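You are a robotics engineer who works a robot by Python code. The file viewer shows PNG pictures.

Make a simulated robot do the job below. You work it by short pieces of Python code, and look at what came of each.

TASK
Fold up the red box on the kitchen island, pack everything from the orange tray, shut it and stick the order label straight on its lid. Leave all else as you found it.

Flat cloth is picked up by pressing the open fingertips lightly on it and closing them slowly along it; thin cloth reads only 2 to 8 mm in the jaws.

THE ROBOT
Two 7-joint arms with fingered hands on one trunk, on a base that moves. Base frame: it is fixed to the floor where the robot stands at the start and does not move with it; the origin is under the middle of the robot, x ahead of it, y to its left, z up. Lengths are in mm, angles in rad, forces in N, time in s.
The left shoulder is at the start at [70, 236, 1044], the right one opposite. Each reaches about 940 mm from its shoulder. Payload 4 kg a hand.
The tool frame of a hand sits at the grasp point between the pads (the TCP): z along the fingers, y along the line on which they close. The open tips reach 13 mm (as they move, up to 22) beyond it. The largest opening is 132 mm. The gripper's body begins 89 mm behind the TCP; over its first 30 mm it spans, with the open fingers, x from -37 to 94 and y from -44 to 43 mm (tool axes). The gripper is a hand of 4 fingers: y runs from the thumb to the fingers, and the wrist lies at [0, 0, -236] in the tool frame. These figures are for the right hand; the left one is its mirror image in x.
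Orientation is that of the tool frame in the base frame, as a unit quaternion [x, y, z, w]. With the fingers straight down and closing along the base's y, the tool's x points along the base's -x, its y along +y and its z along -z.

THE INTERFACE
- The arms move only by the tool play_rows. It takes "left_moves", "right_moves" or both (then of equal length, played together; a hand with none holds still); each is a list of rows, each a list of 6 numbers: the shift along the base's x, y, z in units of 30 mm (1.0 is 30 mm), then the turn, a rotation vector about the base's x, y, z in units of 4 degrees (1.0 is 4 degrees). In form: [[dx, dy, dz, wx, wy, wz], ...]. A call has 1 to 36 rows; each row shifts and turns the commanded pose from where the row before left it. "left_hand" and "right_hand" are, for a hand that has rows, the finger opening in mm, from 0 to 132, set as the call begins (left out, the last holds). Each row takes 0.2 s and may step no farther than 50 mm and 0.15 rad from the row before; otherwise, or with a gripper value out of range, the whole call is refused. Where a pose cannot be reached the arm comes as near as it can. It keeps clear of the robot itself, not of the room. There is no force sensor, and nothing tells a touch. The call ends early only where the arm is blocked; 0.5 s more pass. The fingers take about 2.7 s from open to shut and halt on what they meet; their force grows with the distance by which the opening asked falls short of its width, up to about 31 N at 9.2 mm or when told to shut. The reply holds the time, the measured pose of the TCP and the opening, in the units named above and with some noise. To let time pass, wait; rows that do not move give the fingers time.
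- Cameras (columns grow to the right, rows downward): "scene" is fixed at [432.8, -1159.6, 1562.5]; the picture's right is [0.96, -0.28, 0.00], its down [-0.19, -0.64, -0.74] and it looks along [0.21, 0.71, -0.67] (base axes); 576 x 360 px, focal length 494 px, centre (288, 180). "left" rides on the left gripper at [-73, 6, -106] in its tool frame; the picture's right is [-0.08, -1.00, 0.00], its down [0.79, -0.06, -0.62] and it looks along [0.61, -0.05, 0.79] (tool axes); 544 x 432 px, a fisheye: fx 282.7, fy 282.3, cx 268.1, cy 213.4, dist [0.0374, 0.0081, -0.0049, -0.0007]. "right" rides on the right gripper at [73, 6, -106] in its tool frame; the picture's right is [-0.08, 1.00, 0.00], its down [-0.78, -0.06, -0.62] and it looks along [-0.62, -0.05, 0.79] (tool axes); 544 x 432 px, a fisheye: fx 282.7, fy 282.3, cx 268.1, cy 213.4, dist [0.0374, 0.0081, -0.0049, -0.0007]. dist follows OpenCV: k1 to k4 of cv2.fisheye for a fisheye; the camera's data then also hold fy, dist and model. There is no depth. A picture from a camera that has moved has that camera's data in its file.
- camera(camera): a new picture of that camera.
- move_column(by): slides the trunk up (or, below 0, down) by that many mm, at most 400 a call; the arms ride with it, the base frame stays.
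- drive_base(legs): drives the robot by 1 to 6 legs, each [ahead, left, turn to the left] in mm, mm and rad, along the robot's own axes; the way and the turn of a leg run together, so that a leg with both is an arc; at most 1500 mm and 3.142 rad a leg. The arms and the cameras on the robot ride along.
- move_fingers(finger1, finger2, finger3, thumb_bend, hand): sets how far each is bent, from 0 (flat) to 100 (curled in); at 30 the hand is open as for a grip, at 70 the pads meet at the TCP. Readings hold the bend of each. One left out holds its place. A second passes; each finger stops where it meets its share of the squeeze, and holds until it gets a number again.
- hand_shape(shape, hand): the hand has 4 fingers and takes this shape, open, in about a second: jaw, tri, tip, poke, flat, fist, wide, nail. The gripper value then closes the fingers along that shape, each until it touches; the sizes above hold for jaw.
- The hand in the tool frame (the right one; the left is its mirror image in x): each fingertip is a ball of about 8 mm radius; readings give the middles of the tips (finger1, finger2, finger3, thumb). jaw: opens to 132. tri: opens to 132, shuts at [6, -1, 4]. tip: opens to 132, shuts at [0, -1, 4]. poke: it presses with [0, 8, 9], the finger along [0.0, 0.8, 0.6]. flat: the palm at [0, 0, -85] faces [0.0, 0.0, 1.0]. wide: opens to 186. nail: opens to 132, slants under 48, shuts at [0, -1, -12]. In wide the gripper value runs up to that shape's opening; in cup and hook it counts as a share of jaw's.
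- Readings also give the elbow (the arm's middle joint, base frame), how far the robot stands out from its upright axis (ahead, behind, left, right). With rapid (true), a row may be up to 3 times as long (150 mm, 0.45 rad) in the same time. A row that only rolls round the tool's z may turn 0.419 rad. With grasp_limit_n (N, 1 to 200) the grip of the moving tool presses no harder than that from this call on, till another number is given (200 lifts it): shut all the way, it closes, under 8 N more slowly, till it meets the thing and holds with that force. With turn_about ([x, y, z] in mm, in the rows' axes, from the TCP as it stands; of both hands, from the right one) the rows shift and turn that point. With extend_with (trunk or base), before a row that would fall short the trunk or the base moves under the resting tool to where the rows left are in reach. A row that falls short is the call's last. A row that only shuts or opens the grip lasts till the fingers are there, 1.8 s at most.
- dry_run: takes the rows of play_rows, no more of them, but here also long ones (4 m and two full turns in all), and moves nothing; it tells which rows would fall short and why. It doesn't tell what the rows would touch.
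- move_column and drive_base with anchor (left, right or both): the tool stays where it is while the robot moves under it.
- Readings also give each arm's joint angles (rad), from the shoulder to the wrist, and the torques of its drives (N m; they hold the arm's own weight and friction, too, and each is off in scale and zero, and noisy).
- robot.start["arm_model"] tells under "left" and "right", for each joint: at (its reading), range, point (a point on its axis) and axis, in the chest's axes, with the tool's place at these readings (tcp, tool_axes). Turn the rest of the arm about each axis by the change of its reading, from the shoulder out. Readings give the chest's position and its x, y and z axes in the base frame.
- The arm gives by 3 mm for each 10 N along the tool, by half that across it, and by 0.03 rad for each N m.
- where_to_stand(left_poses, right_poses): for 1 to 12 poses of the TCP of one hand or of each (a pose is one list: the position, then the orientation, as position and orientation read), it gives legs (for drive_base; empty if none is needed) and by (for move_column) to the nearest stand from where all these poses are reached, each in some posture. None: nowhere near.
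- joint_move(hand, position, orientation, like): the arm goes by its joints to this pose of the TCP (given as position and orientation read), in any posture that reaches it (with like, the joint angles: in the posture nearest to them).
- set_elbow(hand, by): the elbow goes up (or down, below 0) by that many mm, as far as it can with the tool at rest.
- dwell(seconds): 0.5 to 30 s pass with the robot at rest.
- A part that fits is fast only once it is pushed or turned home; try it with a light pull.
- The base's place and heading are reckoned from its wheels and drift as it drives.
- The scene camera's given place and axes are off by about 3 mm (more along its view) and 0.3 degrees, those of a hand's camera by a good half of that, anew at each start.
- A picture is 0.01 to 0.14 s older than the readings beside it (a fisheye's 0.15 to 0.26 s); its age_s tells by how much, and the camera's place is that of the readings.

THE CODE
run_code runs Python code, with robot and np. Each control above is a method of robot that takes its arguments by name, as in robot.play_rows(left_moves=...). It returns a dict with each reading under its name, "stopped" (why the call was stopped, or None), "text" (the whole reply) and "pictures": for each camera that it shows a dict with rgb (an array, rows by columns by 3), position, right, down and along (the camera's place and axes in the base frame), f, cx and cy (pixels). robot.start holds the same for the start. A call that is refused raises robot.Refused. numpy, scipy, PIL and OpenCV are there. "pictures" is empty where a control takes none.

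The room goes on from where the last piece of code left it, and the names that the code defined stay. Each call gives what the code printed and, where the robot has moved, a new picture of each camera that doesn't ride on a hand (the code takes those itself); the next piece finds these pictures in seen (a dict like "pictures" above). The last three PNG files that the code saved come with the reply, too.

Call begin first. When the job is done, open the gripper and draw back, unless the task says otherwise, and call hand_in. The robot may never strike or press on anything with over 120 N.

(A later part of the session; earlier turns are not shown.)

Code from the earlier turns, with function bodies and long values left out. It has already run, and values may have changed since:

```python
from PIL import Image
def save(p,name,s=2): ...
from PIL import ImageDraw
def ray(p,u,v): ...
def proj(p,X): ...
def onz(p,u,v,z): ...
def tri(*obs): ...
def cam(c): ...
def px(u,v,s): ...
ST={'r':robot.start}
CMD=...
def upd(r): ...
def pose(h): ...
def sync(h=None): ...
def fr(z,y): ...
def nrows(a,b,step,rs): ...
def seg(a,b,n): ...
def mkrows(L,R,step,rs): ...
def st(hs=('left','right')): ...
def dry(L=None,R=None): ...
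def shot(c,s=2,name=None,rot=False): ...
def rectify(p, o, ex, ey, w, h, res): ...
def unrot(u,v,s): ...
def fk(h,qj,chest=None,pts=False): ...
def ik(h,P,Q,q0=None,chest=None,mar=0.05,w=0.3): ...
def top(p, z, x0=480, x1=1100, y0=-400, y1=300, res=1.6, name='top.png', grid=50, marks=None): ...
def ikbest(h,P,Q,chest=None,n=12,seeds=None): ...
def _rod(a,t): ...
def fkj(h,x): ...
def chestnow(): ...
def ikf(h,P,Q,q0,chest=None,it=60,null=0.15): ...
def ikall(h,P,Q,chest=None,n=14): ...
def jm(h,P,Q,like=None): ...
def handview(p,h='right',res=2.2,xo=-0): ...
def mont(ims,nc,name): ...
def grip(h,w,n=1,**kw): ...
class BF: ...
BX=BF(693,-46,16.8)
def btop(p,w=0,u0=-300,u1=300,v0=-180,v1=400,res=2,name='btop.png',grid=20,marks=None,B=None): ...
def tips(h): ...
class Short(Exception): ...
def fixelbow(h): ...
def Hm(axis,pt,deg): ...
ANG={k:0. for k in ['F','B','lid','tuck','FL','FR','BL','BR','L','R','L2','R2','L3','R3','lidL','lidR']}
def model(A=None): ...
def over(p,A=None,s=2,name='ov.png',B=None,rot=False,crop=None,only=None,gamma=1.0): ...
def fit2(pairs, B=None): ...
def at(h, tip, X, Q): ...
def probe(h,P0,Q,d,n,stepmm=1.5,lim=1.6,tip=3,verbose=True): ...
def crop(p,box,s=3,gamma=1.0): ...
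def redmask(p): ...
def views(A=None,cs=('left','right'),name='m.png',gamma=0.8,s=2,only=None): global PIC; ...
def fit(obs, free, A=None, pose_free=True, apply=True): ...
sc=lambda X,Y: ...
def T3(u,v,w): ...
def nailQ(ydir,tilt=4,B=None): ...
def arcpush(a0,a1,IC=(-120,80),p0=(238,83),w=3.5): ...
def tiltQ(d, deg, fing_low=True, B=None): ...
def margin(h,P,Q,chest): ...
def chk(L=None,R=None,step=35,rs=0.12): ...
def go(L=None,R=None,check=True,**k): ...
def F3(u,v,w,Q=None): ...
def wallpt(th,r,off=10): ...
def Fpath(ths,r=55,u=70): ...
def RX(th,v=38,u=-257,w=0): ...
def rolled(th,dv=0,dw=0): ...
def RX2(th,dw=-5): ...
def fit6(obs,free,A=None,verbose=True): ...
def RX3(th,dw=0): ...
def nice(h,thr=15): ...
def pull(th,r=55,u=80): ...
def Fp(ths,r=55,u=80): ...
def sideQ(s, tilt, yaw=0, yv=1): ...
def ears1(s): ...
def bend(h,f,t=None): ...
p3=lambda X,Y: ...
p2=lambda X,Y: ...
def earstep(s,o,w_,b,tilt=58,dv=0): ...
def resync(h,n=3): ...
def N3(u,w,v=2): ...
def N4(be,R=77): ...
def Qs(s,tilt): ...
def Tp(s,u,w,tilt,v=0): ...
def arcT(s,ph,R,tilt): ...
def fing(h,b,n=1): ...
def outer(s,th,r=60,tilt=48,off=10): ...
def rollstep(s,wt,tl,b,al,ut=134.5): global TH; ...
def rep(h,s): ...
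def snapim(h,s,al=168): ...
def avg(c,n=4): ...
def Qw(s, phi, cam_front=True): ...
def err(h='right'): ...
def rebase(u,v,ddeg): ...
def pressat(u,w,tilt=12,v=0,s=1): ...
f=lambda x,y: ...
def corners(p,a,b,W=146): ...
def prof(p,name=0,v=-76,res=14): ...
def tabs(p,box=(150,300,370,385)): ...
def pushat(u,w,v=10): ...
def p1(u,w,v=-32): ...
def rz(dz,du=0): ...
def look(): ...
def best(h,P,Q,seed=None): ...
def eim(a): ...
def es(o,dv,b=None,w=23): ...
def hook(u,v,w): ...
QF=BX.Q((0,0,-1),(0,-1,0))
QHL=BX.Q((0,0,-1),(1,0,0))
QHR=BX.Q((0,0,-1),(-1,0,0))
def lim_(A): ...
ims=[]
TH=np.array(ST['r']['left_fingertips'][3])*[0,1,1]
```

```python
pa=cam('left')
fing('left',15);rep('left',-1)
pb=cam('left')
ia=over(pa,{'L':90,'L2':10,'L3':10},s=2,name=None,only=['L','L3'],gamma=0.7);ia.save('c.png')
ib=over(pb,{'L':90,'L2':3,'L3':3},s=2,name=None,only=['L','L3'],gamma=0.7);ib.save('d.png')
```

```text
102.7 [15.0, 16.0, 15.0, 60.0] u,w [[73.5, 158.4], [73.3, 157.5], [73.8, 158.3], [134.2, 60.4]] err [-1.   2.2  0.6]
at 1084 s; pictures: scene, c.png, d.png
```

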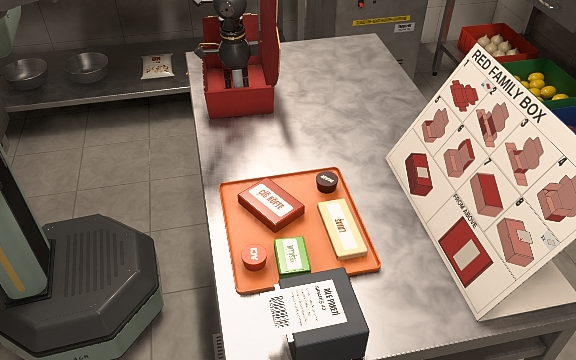

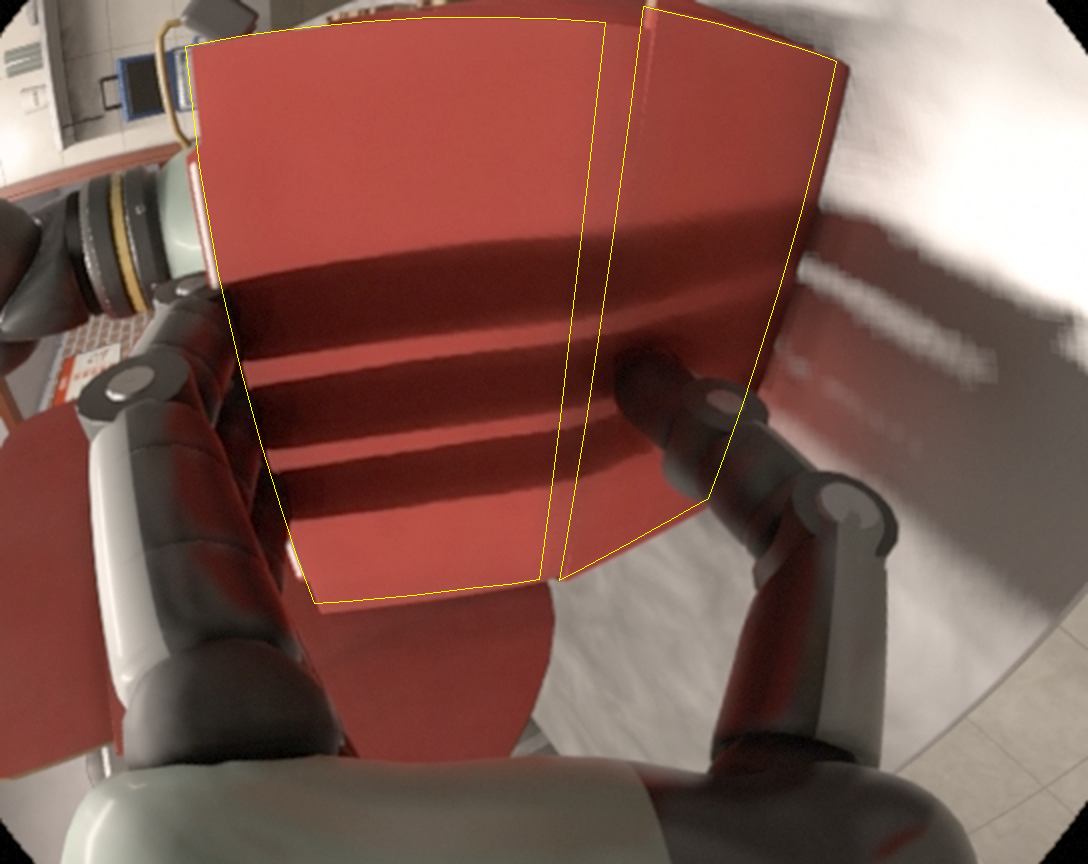

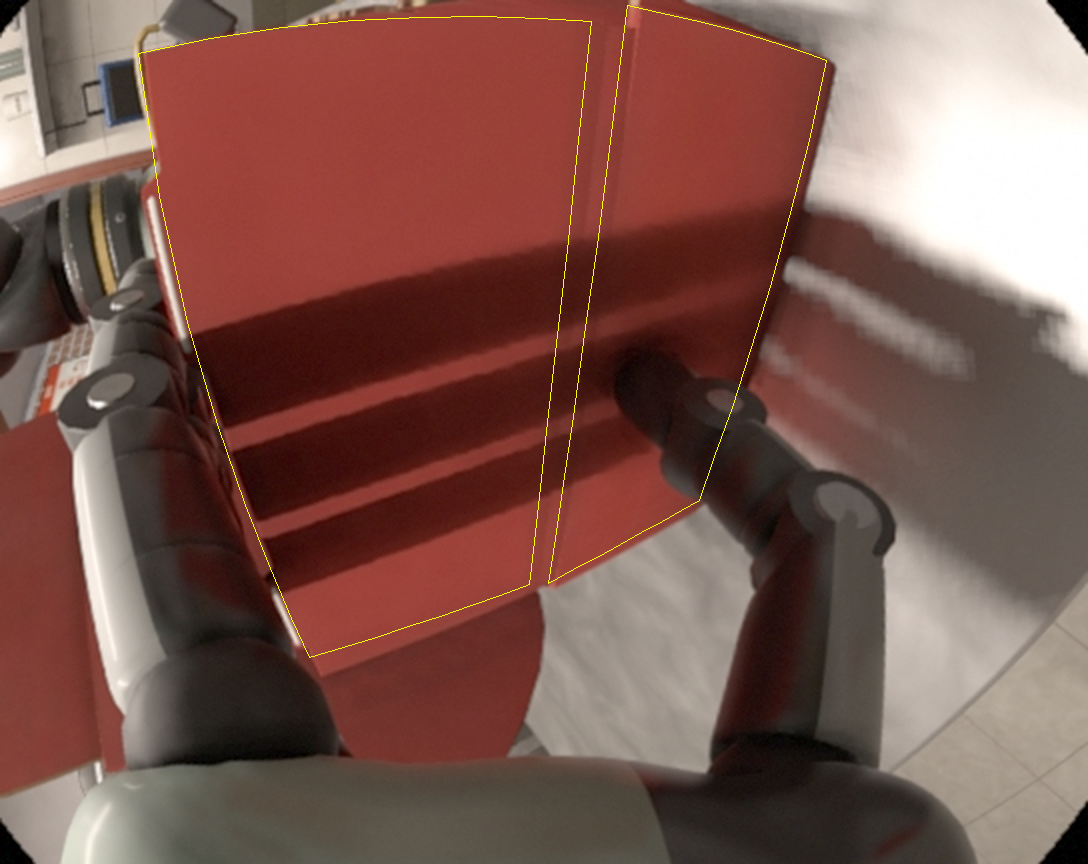

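```python
ims=[]
fing('left',4)
go(L=[Tp(-1,200,60,55),Tp(-1,300,45,60)],step=8,quiet=True);lim_({'L':55})
fing('left',40);FT=np.array(ST['r']['left_fingertips'][:3]).mean(0)*[0,1,1];TH=np.array(ST['r']['left_fingertips'][3])*[0,1,1];print(FT,TH)
def Fp(s,u,w,tilt,v=0):
    h='right' if s>0 else 'left';Q=Qs(s,tilt);return (at(h,FT,BX.P(s*u,v,w),Q),Q)
def Fb(th,r=134,tilt=60,off=10):
    a=np.radians(th);return Fp(-1,124.5+r*np.cos(a)+off*np.sin(a),r*np.sin(a)-off*np.cos(a),tilt)
go(L=[Fb(46)],step=8,quiet=True);rep('left',-1);lim_({'L':55})
go(L=[Fb(56),Fb(66),Fb(76)],step=8,quiet=True);rep('left',-1);lim_({'L':70,'L2':6,'L3':6})
go(L=[Fb(86),Fb(96,132)],step=8,quiet=True);rep('left',-1);lim_({'L':88,'L2':8,'L3':8})
mont(ims,2,'m.png')
```

```text
[ 0.  77.6  2.8] [  0.  -26.4   4.2]
101.4 [15.0, 40.0, 40.0, 60.0] u,w [[224.0, 100.4], [234.2, 72.0], [234.5, 72.0], [275.8, -1.5]] err [-0.6  2.7 -0.1]
101.3 [15.0, 40.0, 40.0, 60.0] u,w [[166.0, 138.3], [175.6, 110.6], [175.9, 110.5], [217.4, 37.1]] err [-0.2  1.9  0.4]
105.4 [11.0, 40.0, 40.0, 60.0] u,w [[120.6, 147.7], [129.8, 114.5], [129.9, 112.7], [171.0, 40.7]] err [-0.3  4.  -0.4]
at 1097 s; pictures: scene, m.png
```

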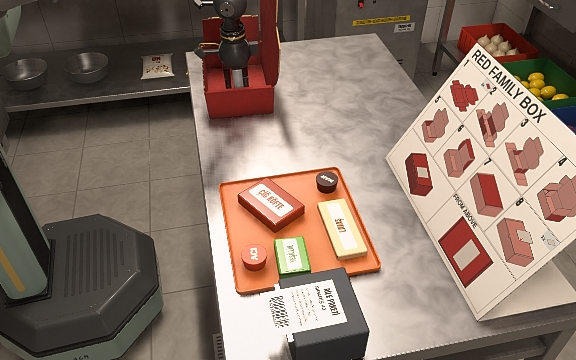

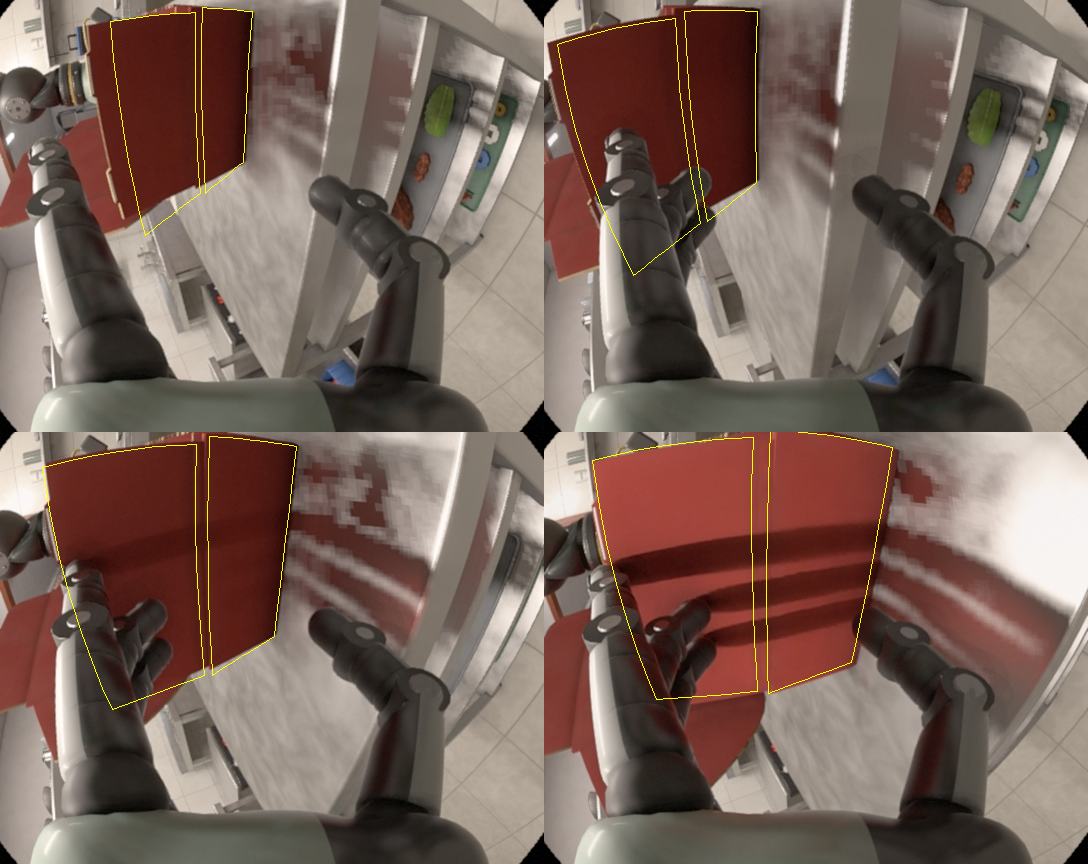

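```python
ims=[]
go(L=(CMD['left'][0]-BX.u*22+[0,0,8],CMD['left'][1]),step=6,quiet=True)
for i in range(3):
    fing('left',40);print(ST['r']['left_bend'],ST['r']['left_fingertips'])
    if min(ST['r']['left_bend'][:3])>=38:break
FT=np.array(ST['r']['left_fingertips'][:3]).mean(0)*[0,1,1];TH=np.array(ST['r']['left_fingertips'][3])*[0,1,1];print(FT,TH)
rep('left',-1);lim_({'L':80,'L2':6,'L3':6});mont(ims,1,'m.png')
```

```text
[25.0, 40.0, 40.0, 60.0] [[-22.3, 79.7, 2.4], [0.0, 58.1, 4.7], [23.8, 56.6, 5.4], [-0.5, -26.4, 4.6]]
[25.0, 40.0, 40.0, 60.0] [[-22.9, 80.4, 0.9], [0.0, 58.1, 4.7], [23.8, 56.6, 5.4], [-0.5, -26.4, 4.6]]
[26.0, 40.0, 40.0, 60.0] [[-22.5, 78.6, 1.4], [0.0, 58.1, 4.7], [23.8, 56.6, 5.4], [-0.5, -26.4, 4.6]]
[ 0.  64.4  3.8] [ -0.  -26.4   4.6]
92.9 [26.0, 40.0, 40.0, 60.0] u,w [[146.2, 145.6], [153.2, 125.9], [153.2, 124.2], [193.8, 51.8]] err [-1.3  3.9  2.7]
at 1102 s; pictures: scene, m.png
```

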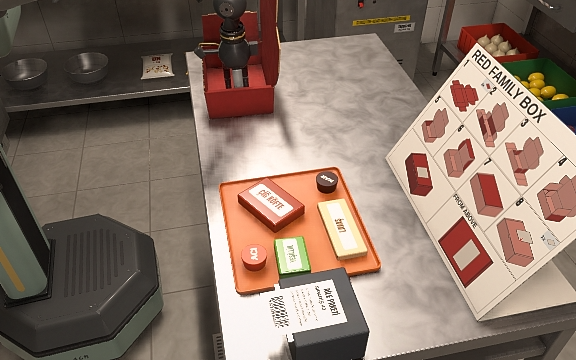

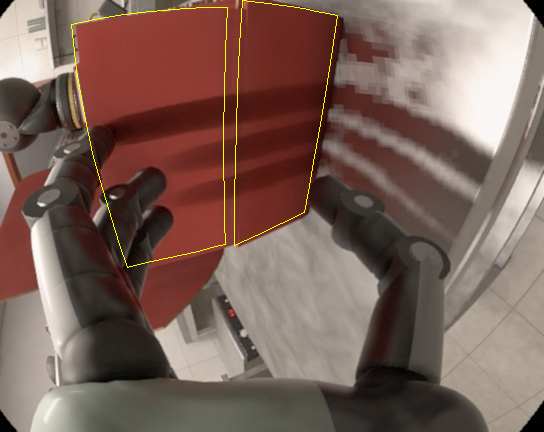

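```python
ims=[]
go(L=(CMD['left'][0]-BX.u*75+[0,0,-10],CMD['left'][1]),step=10,quiet=True)
for i in range(3):
    fing('left',40);print(ST['r']['left_bend'],ST['r']['left_fingertips'])
    if min(ST['r']['left_bend'][:3])>=38:break
FT=np.array(ST['r']['left_fingertips'][:3]).mean(0)*[0,1,1];TH=np.array(ST['r']['left_fingertips'][3])*[0,1,1];print(FT,TH)
assert min(ST['r']['left_bend'][:3])>=38
go(L=[Fb(58),Fb(66),Fb(76),Fb(86),Fb(96,132)],step=8,quiet=True);rep('left',-1);lim_({'L':88,'L2':8,'L3':8})
def Ft(al,r=60,tilt=60,off=10):
    a=np.radians(al);return Fp(-1,124.5-r*np.sin(a)+off*np.cos(a),74+r*np.cos(a)+off*np.sin(a),tilt)
go(L=[Ft(28),Ft(38)],step=5,quiet=True);rep('left',-1);lim_({'L':90,'L2':19,'L3':19})
mont(ims,2,'m.png')
```

```text
[39.0, 40.0, 40.0, 60.0] [[-22.3, 57.6, 6.3], [0.0, 58.1, 4.7], [23.5, 57.8, 4.4], [-0.4, -27.6, 3.6]]
[ 0.  57.8  5.1] [ -0.  -27.6   3.6]
71.7 [40.0, 40.0, 40.0, 60.0] u,w [[123.3, 131.7], [122.6, 132.9], [123.0, 131.4], [164.9, 59.6]] err [-1.3  1.9 -0.2]
72.0 [40.0, 40.0, 40.0, 60.0] u,w [[97.3, 127.3], [97.8, 127.7], [98.1, 126.2], [139.7, 54.2]] err [-1.4  1.9 -0.6]
at 1110 s; pictures: scene, m.png
```

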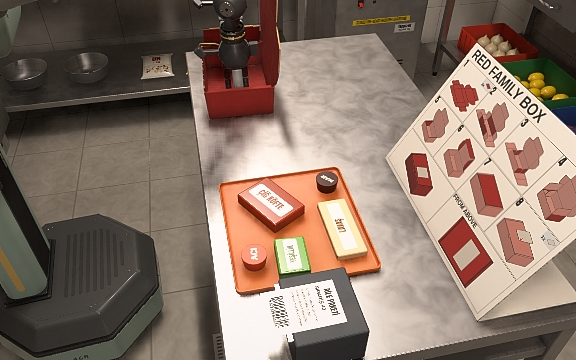

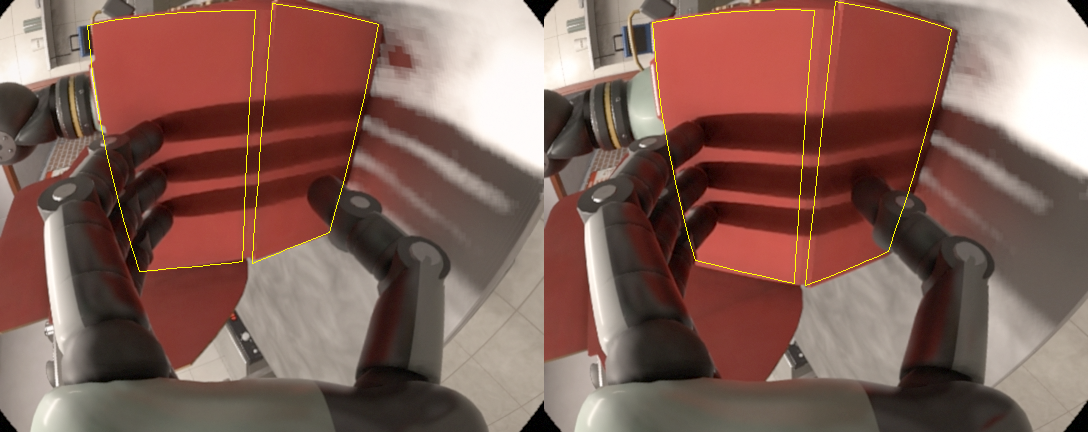

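```python
ims=[]
go(L=[Tp(-1,134,56,55),Tp(-1,134,55,42)],step=4,rs=0.05,quiet=True);rep('left',-1);lim_({'L':90,'L2':32,'L3':32})
go(L=[Tp(-1,134,55,30)],step=4,rs=0.05,quiet=True);rep('left',-1);lim_({'L':90,'L2':40,'L3':40})
rollstep(-1,57,20,46,92,134)
rollstep(-1,57,8,50,108,134)
mont(ims,2,'m.png')
```

```text
71.7 [40.0, 40.0, 40.0, 60.0] u,w [[73.1, 112.2], [73.0, 112.0], [72.9, 112.9], [135.0, 55.8]] err [-2.4  3.   0.6]
72.8 [40.0, 40.0, 40.0, 60.0] u,w [[60.4, 97.9], [60.1, 96.9], [61.1, 97.9], [133.2, 53.8]] err [-1.   2.4 -0. ]
57 20 46 [48.0, 48.0, 46.0, 60.0] f d,w [[57.0, 82.0], [58.0, 82.0], [60.0, 84.0], [-11.0, 59.0]] err [-1.1  3.   1. ]
57 8 50 [50.0, 51.0, 50.0, 60.0] f d,w [[59.0, 68.0], [56.0, 68.0], [58.0, 68.0], [-9.0, 59.0]] err [0.  3.8 1.9]
at 1120 s; pictures: scene, m.png
```

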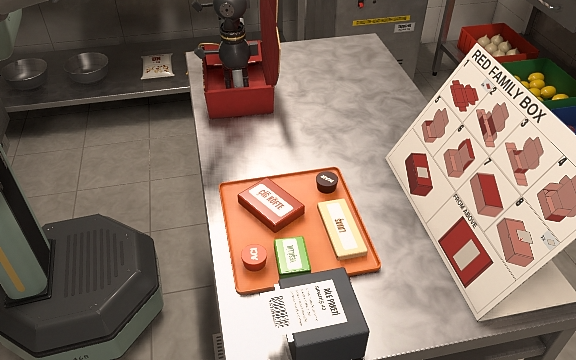

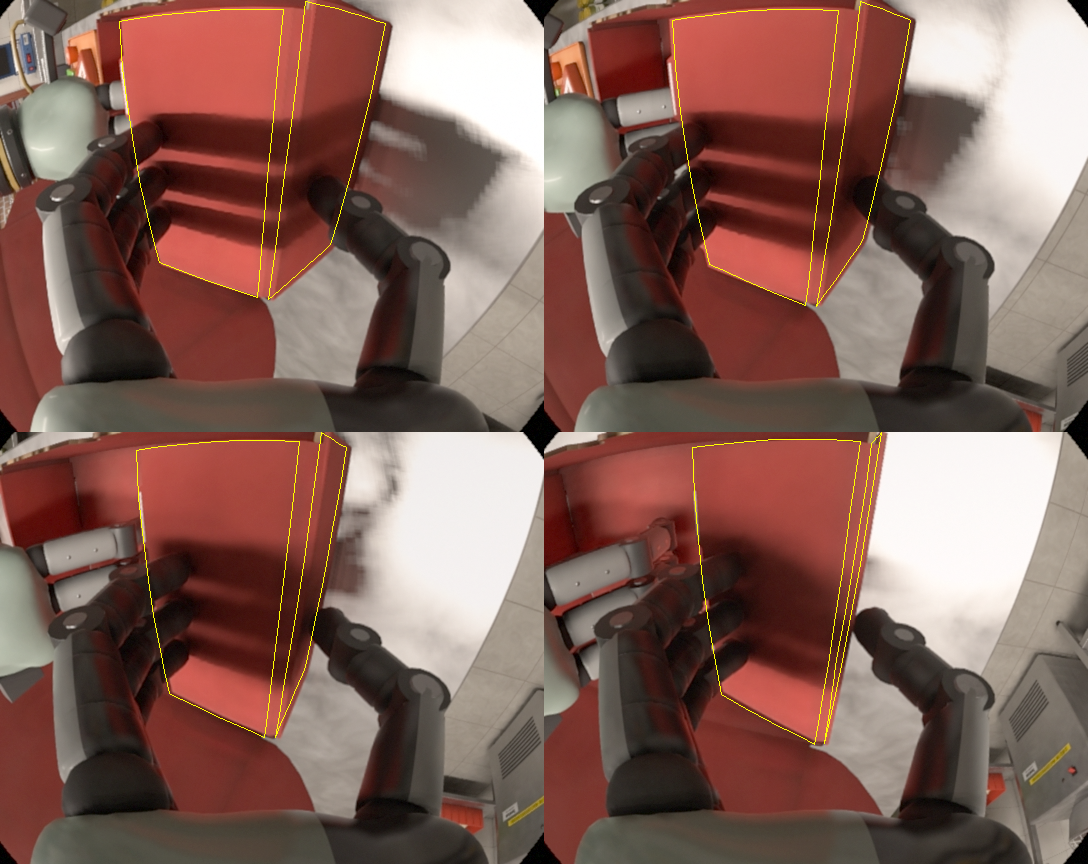

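```python
ims=[]
rollstep(-1,52,0,55,122,133.5)
rollstep(-1,46,-5,60,135,133.5)
rollstep(-1,42,-7,64,147,133.5)
rollstep(-1,38,-8,68,156,133.5)
mont(ims,2,'m.png')
views({'L':90,'L2':78,'L3':78},('right',),0.7)
```

```text
52 0 55 [55.0, 55.0, 55.0, 60.0] f d,w [[47.0, 51.0], [48.0, 52.0], [47.0, 52.0], [-12.0, 53.0]] err [-2.8  3.2  0.8]
46 -5 60 [60.0, 60.0, 60.0, 60.0] f d,w [[41.0, 41.0], [41.0, 41.0], [42.0, 40.0], [-10.0, 47.0]] err [-0.9  3.5  1.1]
42 -7 64 [67.0, 64.0, 66.0, 60.0] f d,w [[31.0, 39.0], [33.0, 36.0], [30.0, 38.0], [-11.0, 43.0]] err [-1.9  2.7  1.5]
38 -8 68 [68.0, 68.0, 68.0, 59.0] f d,w [[30.0, 32.0], [29.0, 31.0], [31.0, 32.0], [-8.0, 39.0]] err [0.8 4.6 0.7]
at 1130 s; pictures: scene, m.png, ov_right.png
```

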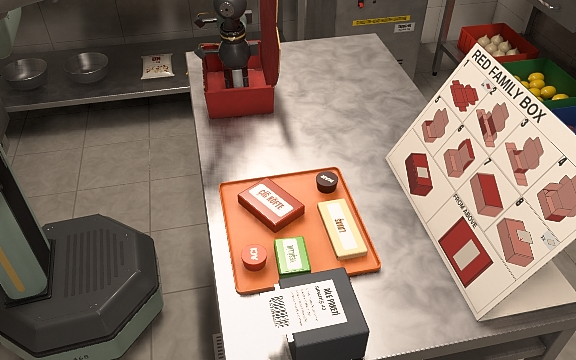

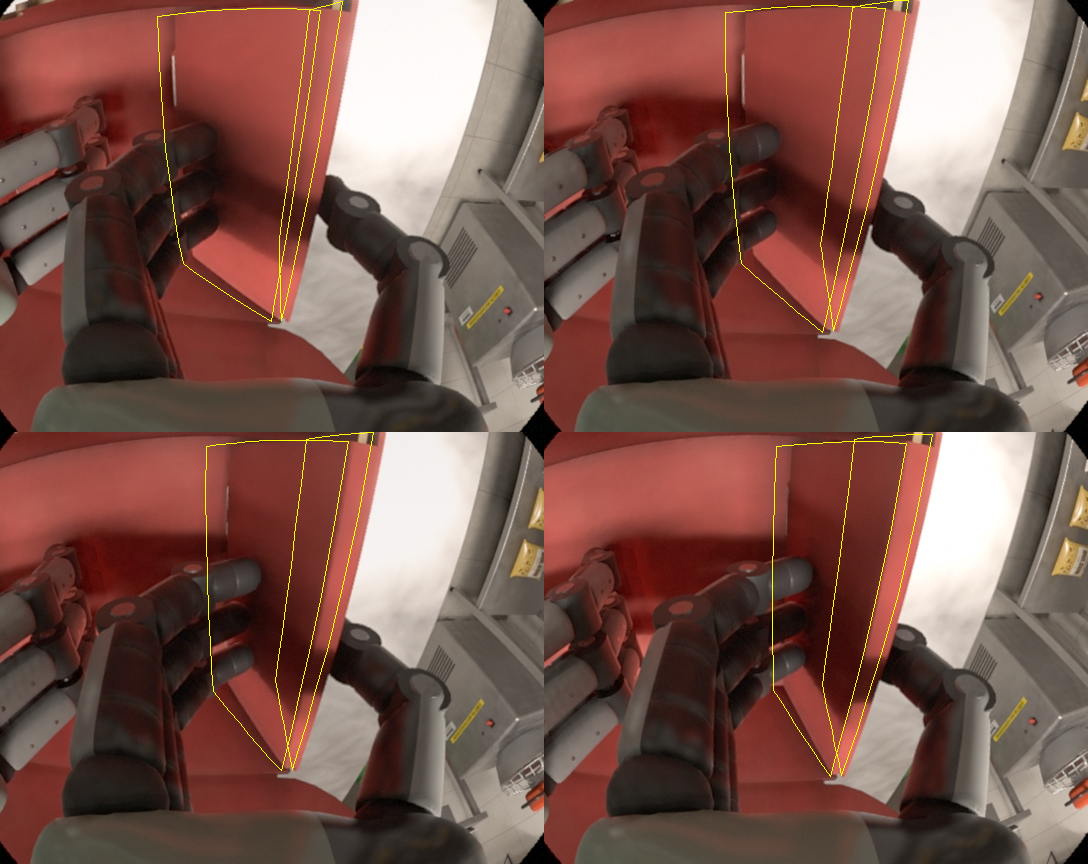

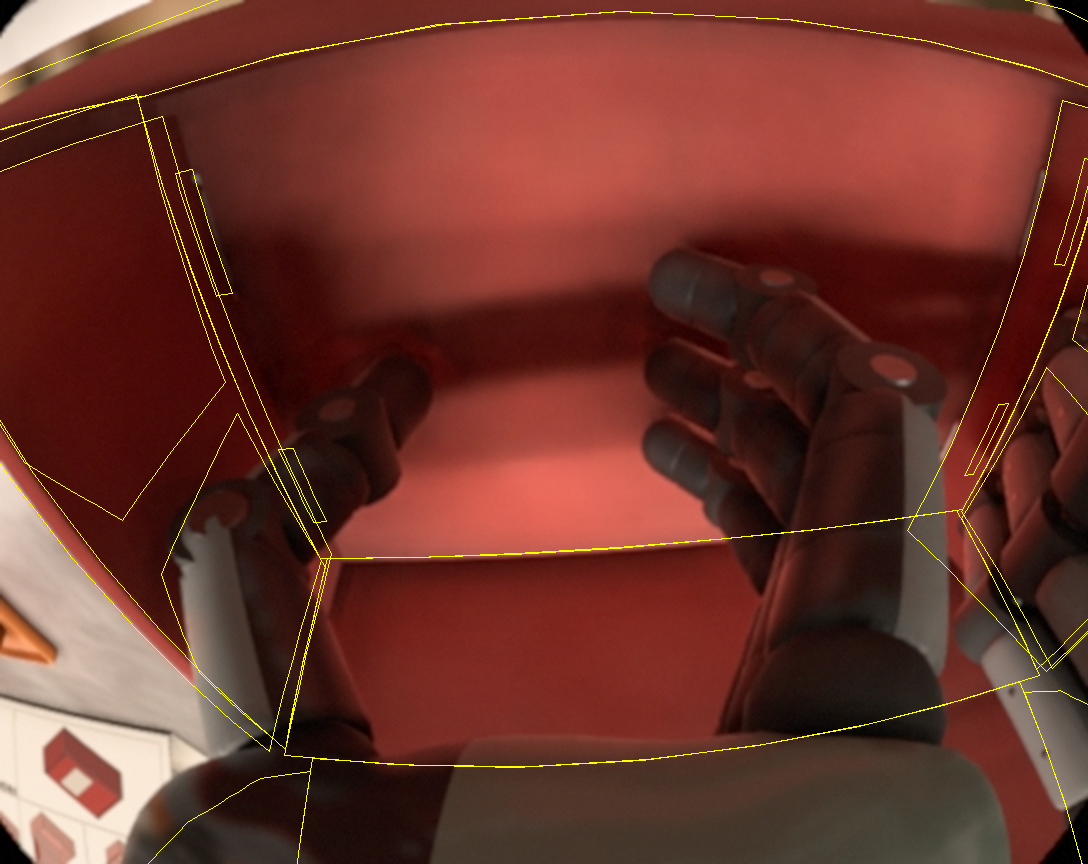

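```python
def prof(p,name=0,v=-76,res=14,s=1):
    a=rectify(p,BX.P(105 if s>0 else -137,v,88),BX.u,np.array([0,0,-1.]),32,28,res)
    if s<0:a=a[:,::-1]
    im=Image.fromarray((255*(a/255.)**0.5).astype(np.uint8));d=ImageDraw.Draw(im)
    for u in range(105,137,5):
        d.text(((u-105)*res,2),str(u),fill=(0,255,255))
        for w in range(60,89,5):
            X,Y=(u-105)*res,(88-w)*res;d.ellipse([X-1,Y-1,X+1,Y+1],fill=(0,255,255))
            if u==105:d.text((2,Y),str(w),fill=(0,255,255))
    return im
i1=[];ps=[]
def look():
    i1.append(crop(avg('right',3),(464,60,544,260),4,0.6));ps.append(avg('left',2))
go(L=(BX.P(-115,-2,36),Qs(-1,-2)),step=2,rs=0.04,lh=28,quiet=True);rep('left',-1)
go(L=(BX.P(-116,-2,33),Qw(-1,28)),step=2,rs=0.06,quiet=True);rep('left',-1);look()
go(L=(BX.P(-118.5,-2,33),Qw(-1,28)),step=1,lh=17,quiet=True);grip('left',17,3);rep('left',-1);look()
go(L=(BX.P(-121,-2,33),Qw(-1,28)),step=1,lh=0,quiet=True,grasp_limit_n=12);grip('left',0,8);rep('left',-1);look()
mont(i1,3,'d.png');mont([prof(p,s=-1) for p in ps],3,'c.png')
```

```text
25.4 [65.0, 64.0, 65.0, 60.0] u,w [[96.3, 32.1], [96.3, 28.8], [95.6, 31.4], [138.4, 34.9]] err [2.  4.4 0.9]
21.3 [65.0, 66.0, 66.0, 61.0] u,w [[93.5, 22.2], [96.7, 31.8], [95.5, 42.6], [133.7, 32.7]] err [5.1 1.2 3.2]
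19.6 [64.0, 65.0, 67.0, 63.0] u,w [[94.1, 20.9], [98.0, 30.6], [100.1, 44.0], [133.1, 32.6]] err [4.9 1.4 2.8]
19.8 [64.0, 65.0, 67.0, 63.0] u,w [[94.6, 20.8], [98.6, 30.6], [100.7, 44.0], [133.6, 32.6]] err [6.9 1.5 2.8]
at 1138 s; pictures: scene, d.png, c.png
```

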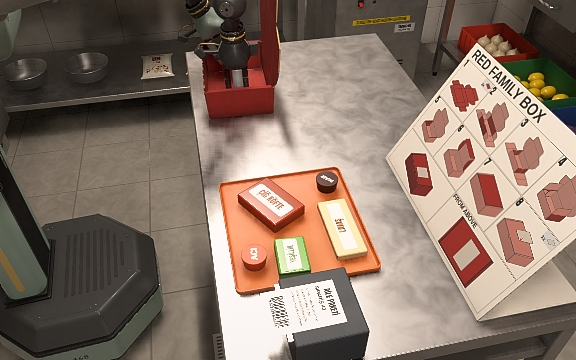

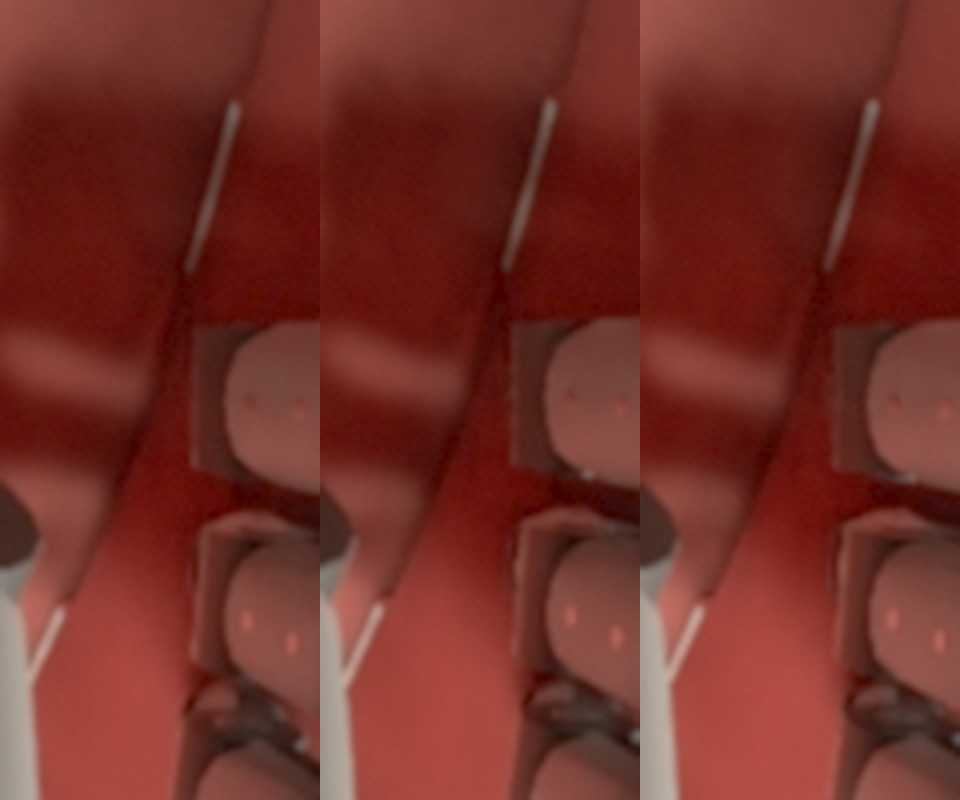

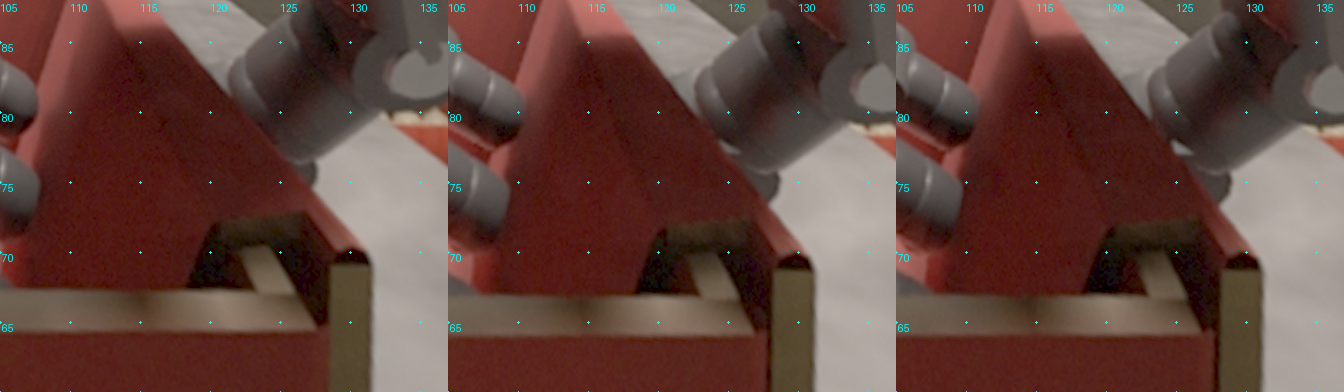

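```python
i1=[];ps=[]
go(L=(BX.P(-112,-2,33),Qw(-1,28)),step=2,lh=38,quiet=True,grasp_limit_n=200);grip('left',38,2);rep('left',-1)
go(L=(BX.P(-112,-2,20),Qs(-1,-8)),step=2,rs=0.06,quiet=True);rep('left',-1);look()
go(L=(BX.P(-114,-2,20),Qs(-1,-8)),step=1,lh=0,quiet=True);grip('left',0,5);rep('left',-1);look()
for u,w,t in ((116,21,-3),(118,22,2),(120,23,6)):
    go(L=(BX.P(-u,-2,w),Qs(-1,t)),step=1,rs=0.02,lh=0,quiet=True);grip('left',0,3);print(err('left'),end=' ');rep('left',-1);look()
mont(i1,5,'d.png');mont([Image.fromarray(p['rgb']) for p in ps],3,'c.png')
```

```text
37.7 [57.0, 59.0, 58.0, 59.0] u,w [[83.6, 17.2], [86.0, 28.4], [85.7, 39.7], [141.1, 28.9]] err [-0.9  2.2 -0.2]
37.9 [58.0, 58.0, 58.0, 59.0] u,w [[86.4, 12.4], [87.2, 12.1], [86.6, 12.5], [141.6, 20.8]] err [-1.1  2.1  0.9]
13.3 [68.0, 68.0, 68.0, 68.0] u,w [[104.9, 12.2], [105.3, 13.9], [105.9, 13.2], [127.6, 17.9]] err [-4.1  3.1 -1.8]
[0.0, 0.4, 0.1] 12.3 [67.0, 68.0, 68.0, 69.0] u,w [[105.6, 15.0], [106.1, 16.5], [106.6, 15.6], [128.2, 18.2]] err [-3.3  4.1 -1.3]
[-0.5, 0.4, 0.2] 9.5 [67.0, 68.0, 68.0, 70.0] u,w [[106.4, 14.5], [106.2, 17.1], [106.6, 16.2], [128.3, 16.6]] err [-1.6  2.6 -3. ]
[-0.3, 0.4, 0.2] 9.4 [67.0, 68.0, 68.0, 70.0] u,w [[107.2, 15.9], [107.2, 18.5], [107.6, 17.5], [129.2, 16.5]] err [-0.7  2.  -3.5]
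at 1153 s; pictures: scene, d.png, c.png
```

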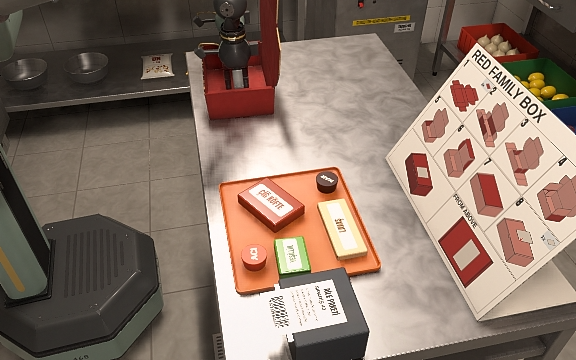

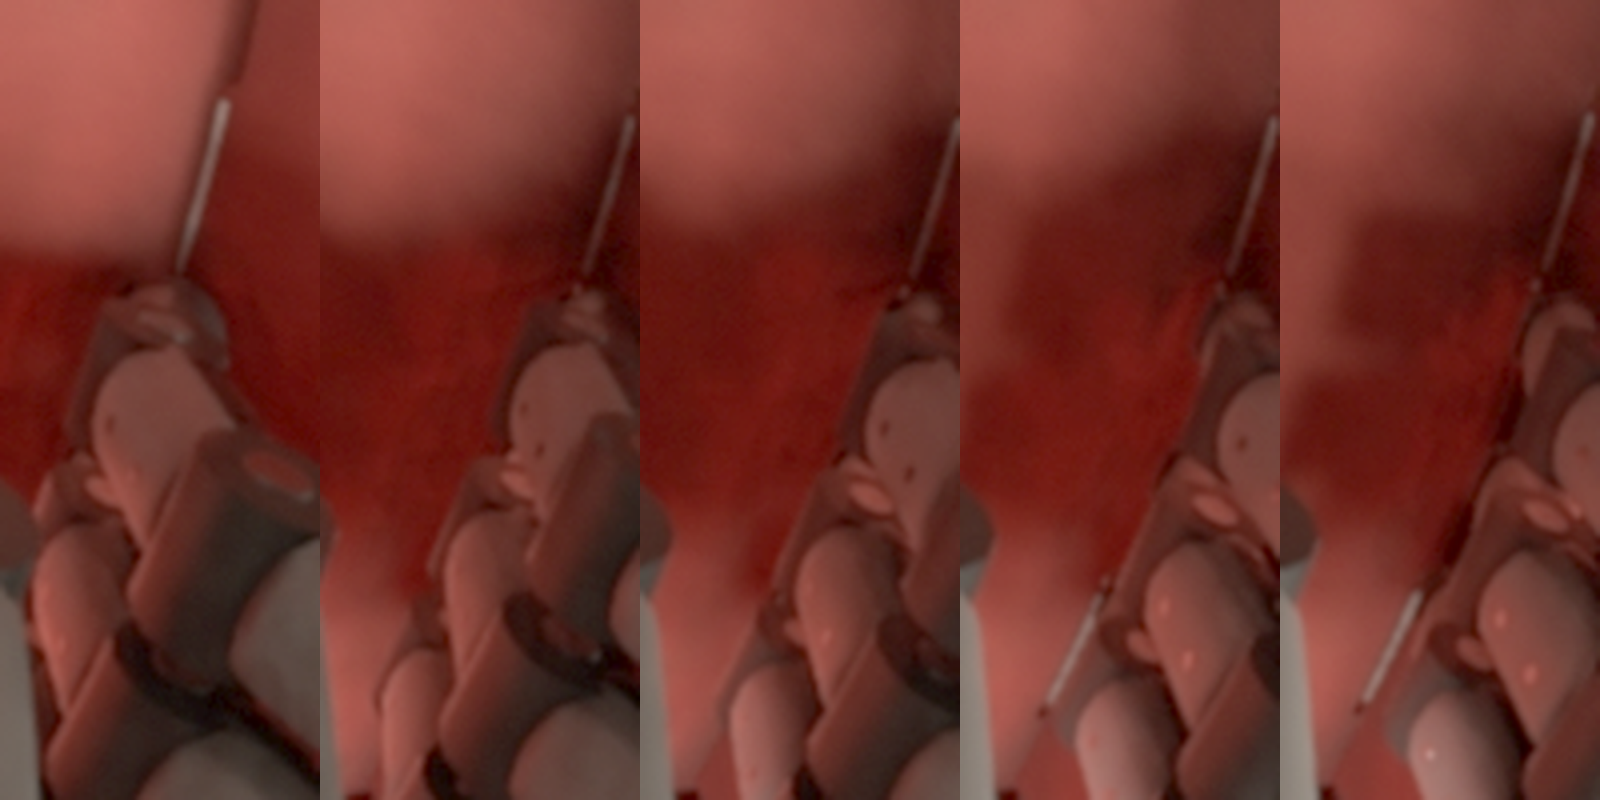

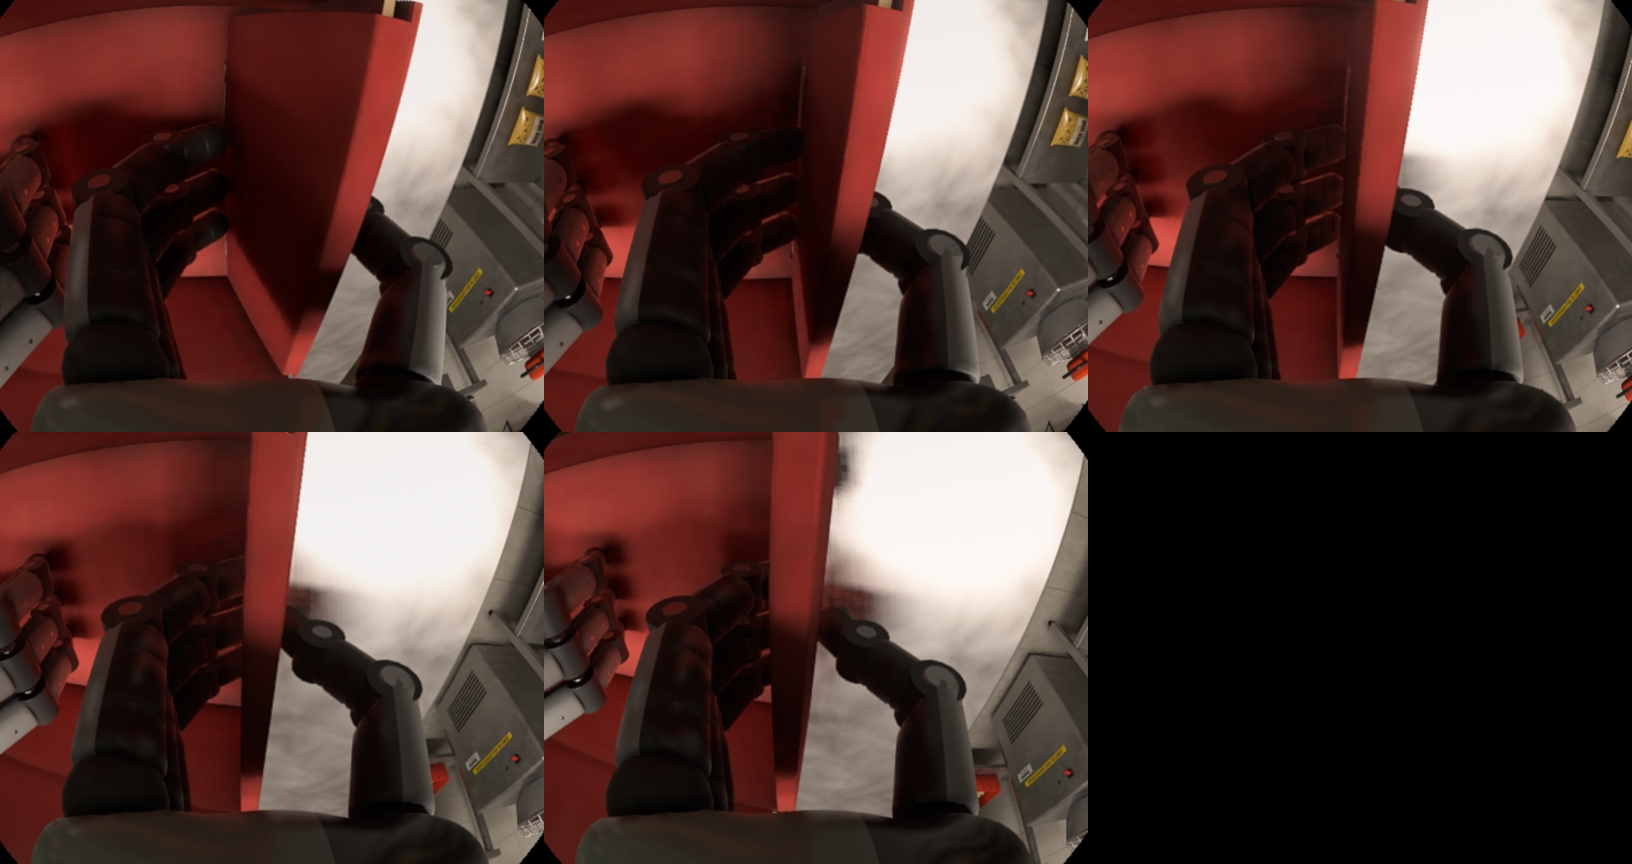

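```python
i1=[];ps=[]
go(L=(BX.P(-118,-2,19),Qs(-1,-4)),step=1,rs=0.03,lh=0,quiet=True);rep('left',-1);look()
grip('left',45,5);rep('left',-1);look()
go(L=(BX.P(-117,-8,50),Qw(-1,36)),step=4,rs=0.06,quiet=True);look()
mont(i1,3,'d.png');prof(ps[-1],s=-1).save('c.png')
views({'L':90,'L2':90,'L3':90},('right',),0.6)
```

```text
9.6 [67.0, 69.0, 69.0, 70.0] u,w [[106.6, 13.2], [107.1, 16.6], [107.6, 15.2], [128.8, 17.5]] err [-1.1  3.1  0.1]
45.6 [57.0, 56.0, 56.0, 56.0] u,w [[88.8, 12.1], [87.8, 12.4], [87.6, 12.0], [150.6, 17.7]] err [-0.4  4.3  0. ]
at 1160 s; pictures: scene, d.png, c.png, ov_right.png
```

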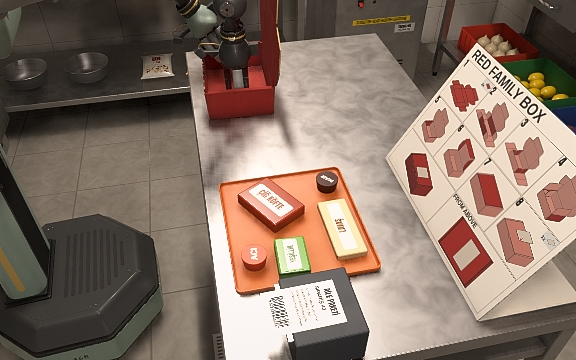

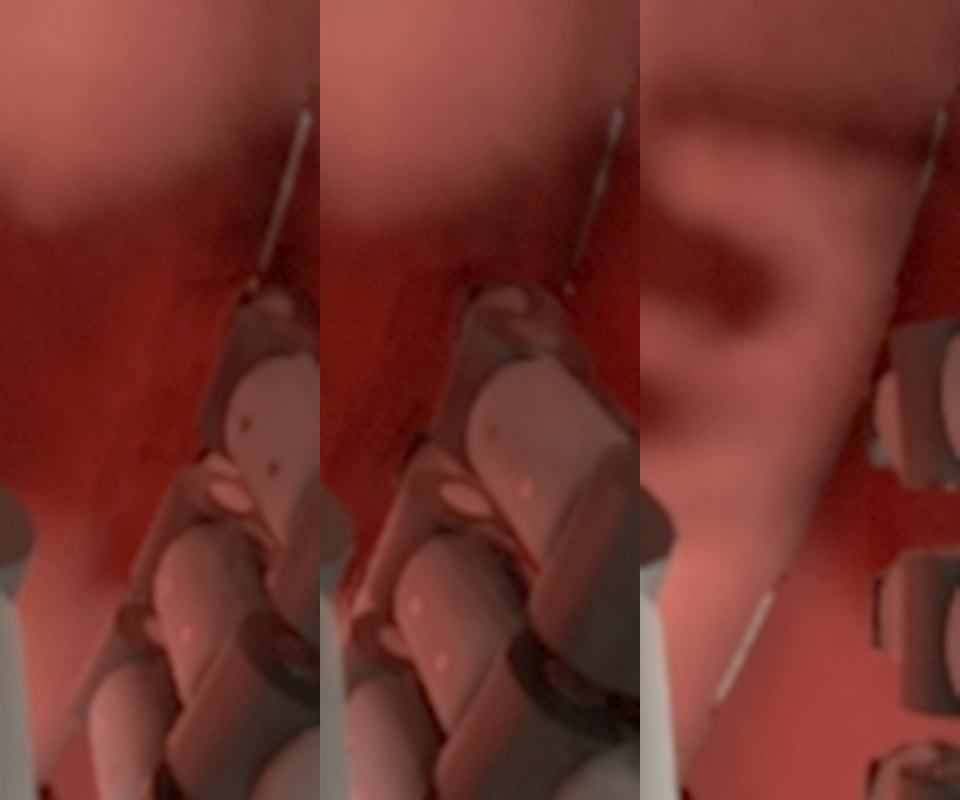

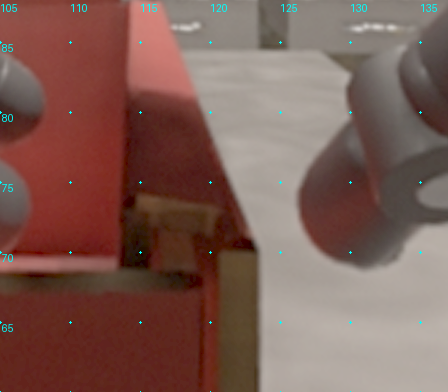

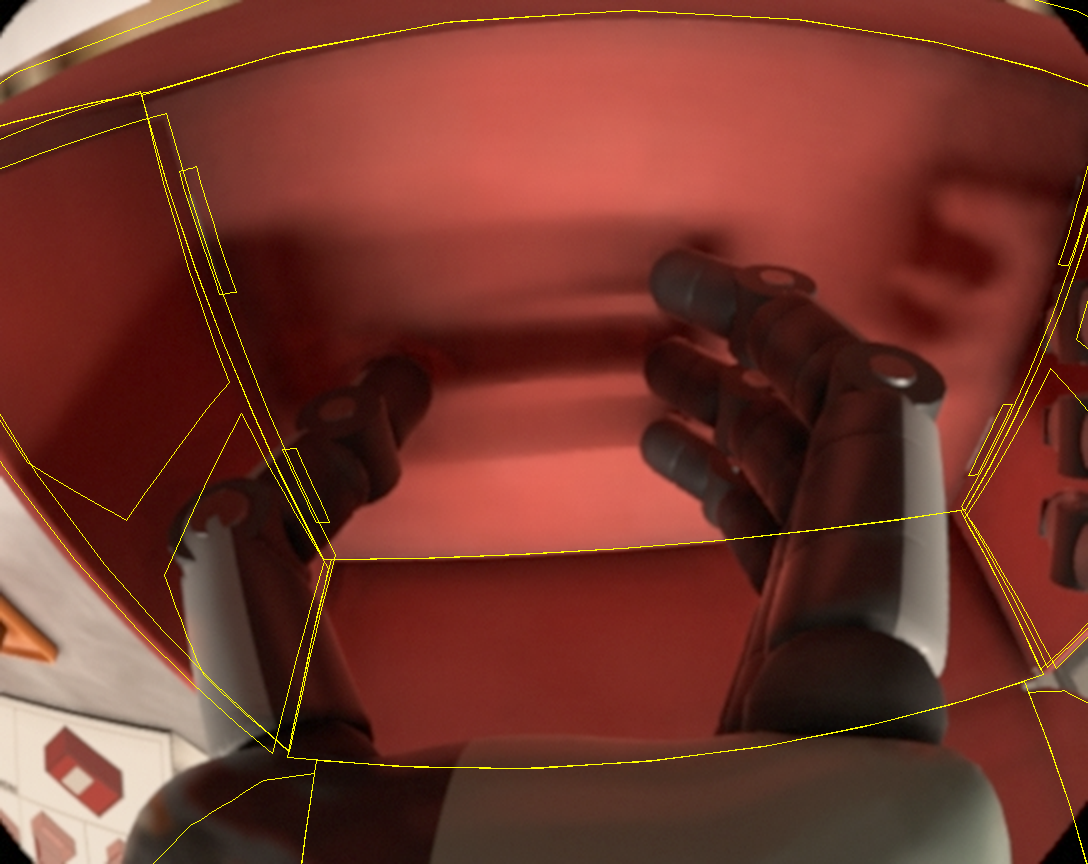

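```python
ANG.update(L=90,L2=88,L3=92,FL=90,BL=90,F=87,B=86.5)
go(L=(BX.P(-119,-8,115),Qw(-1,0)),R=(BX.P(40,2,110),QHR),step=10,quiet=True)
go(R=(BX.P(160,-20,130),QHR),L=(BX.P(-110,-20,130),QHL),step=20,quiet=True)
go(L=[(BX.P(-70,-10,115),QF)],step=20,lh=100,quiet=True);nice('left');nice('right')
pl=avg('left',4)
btop(pl,0,-150,150,-110,110,4,'btop.png',grid=10)
btop(pl,74,-150,150,-110,110,4,'c.png',grid=10)
```

```text
elbow left -18 [2.04, -0.01, -2.19, 1.27, -1.12, 0.63, -0.42]
at 1170 s; pictures: scene, btop.png, c.png
```

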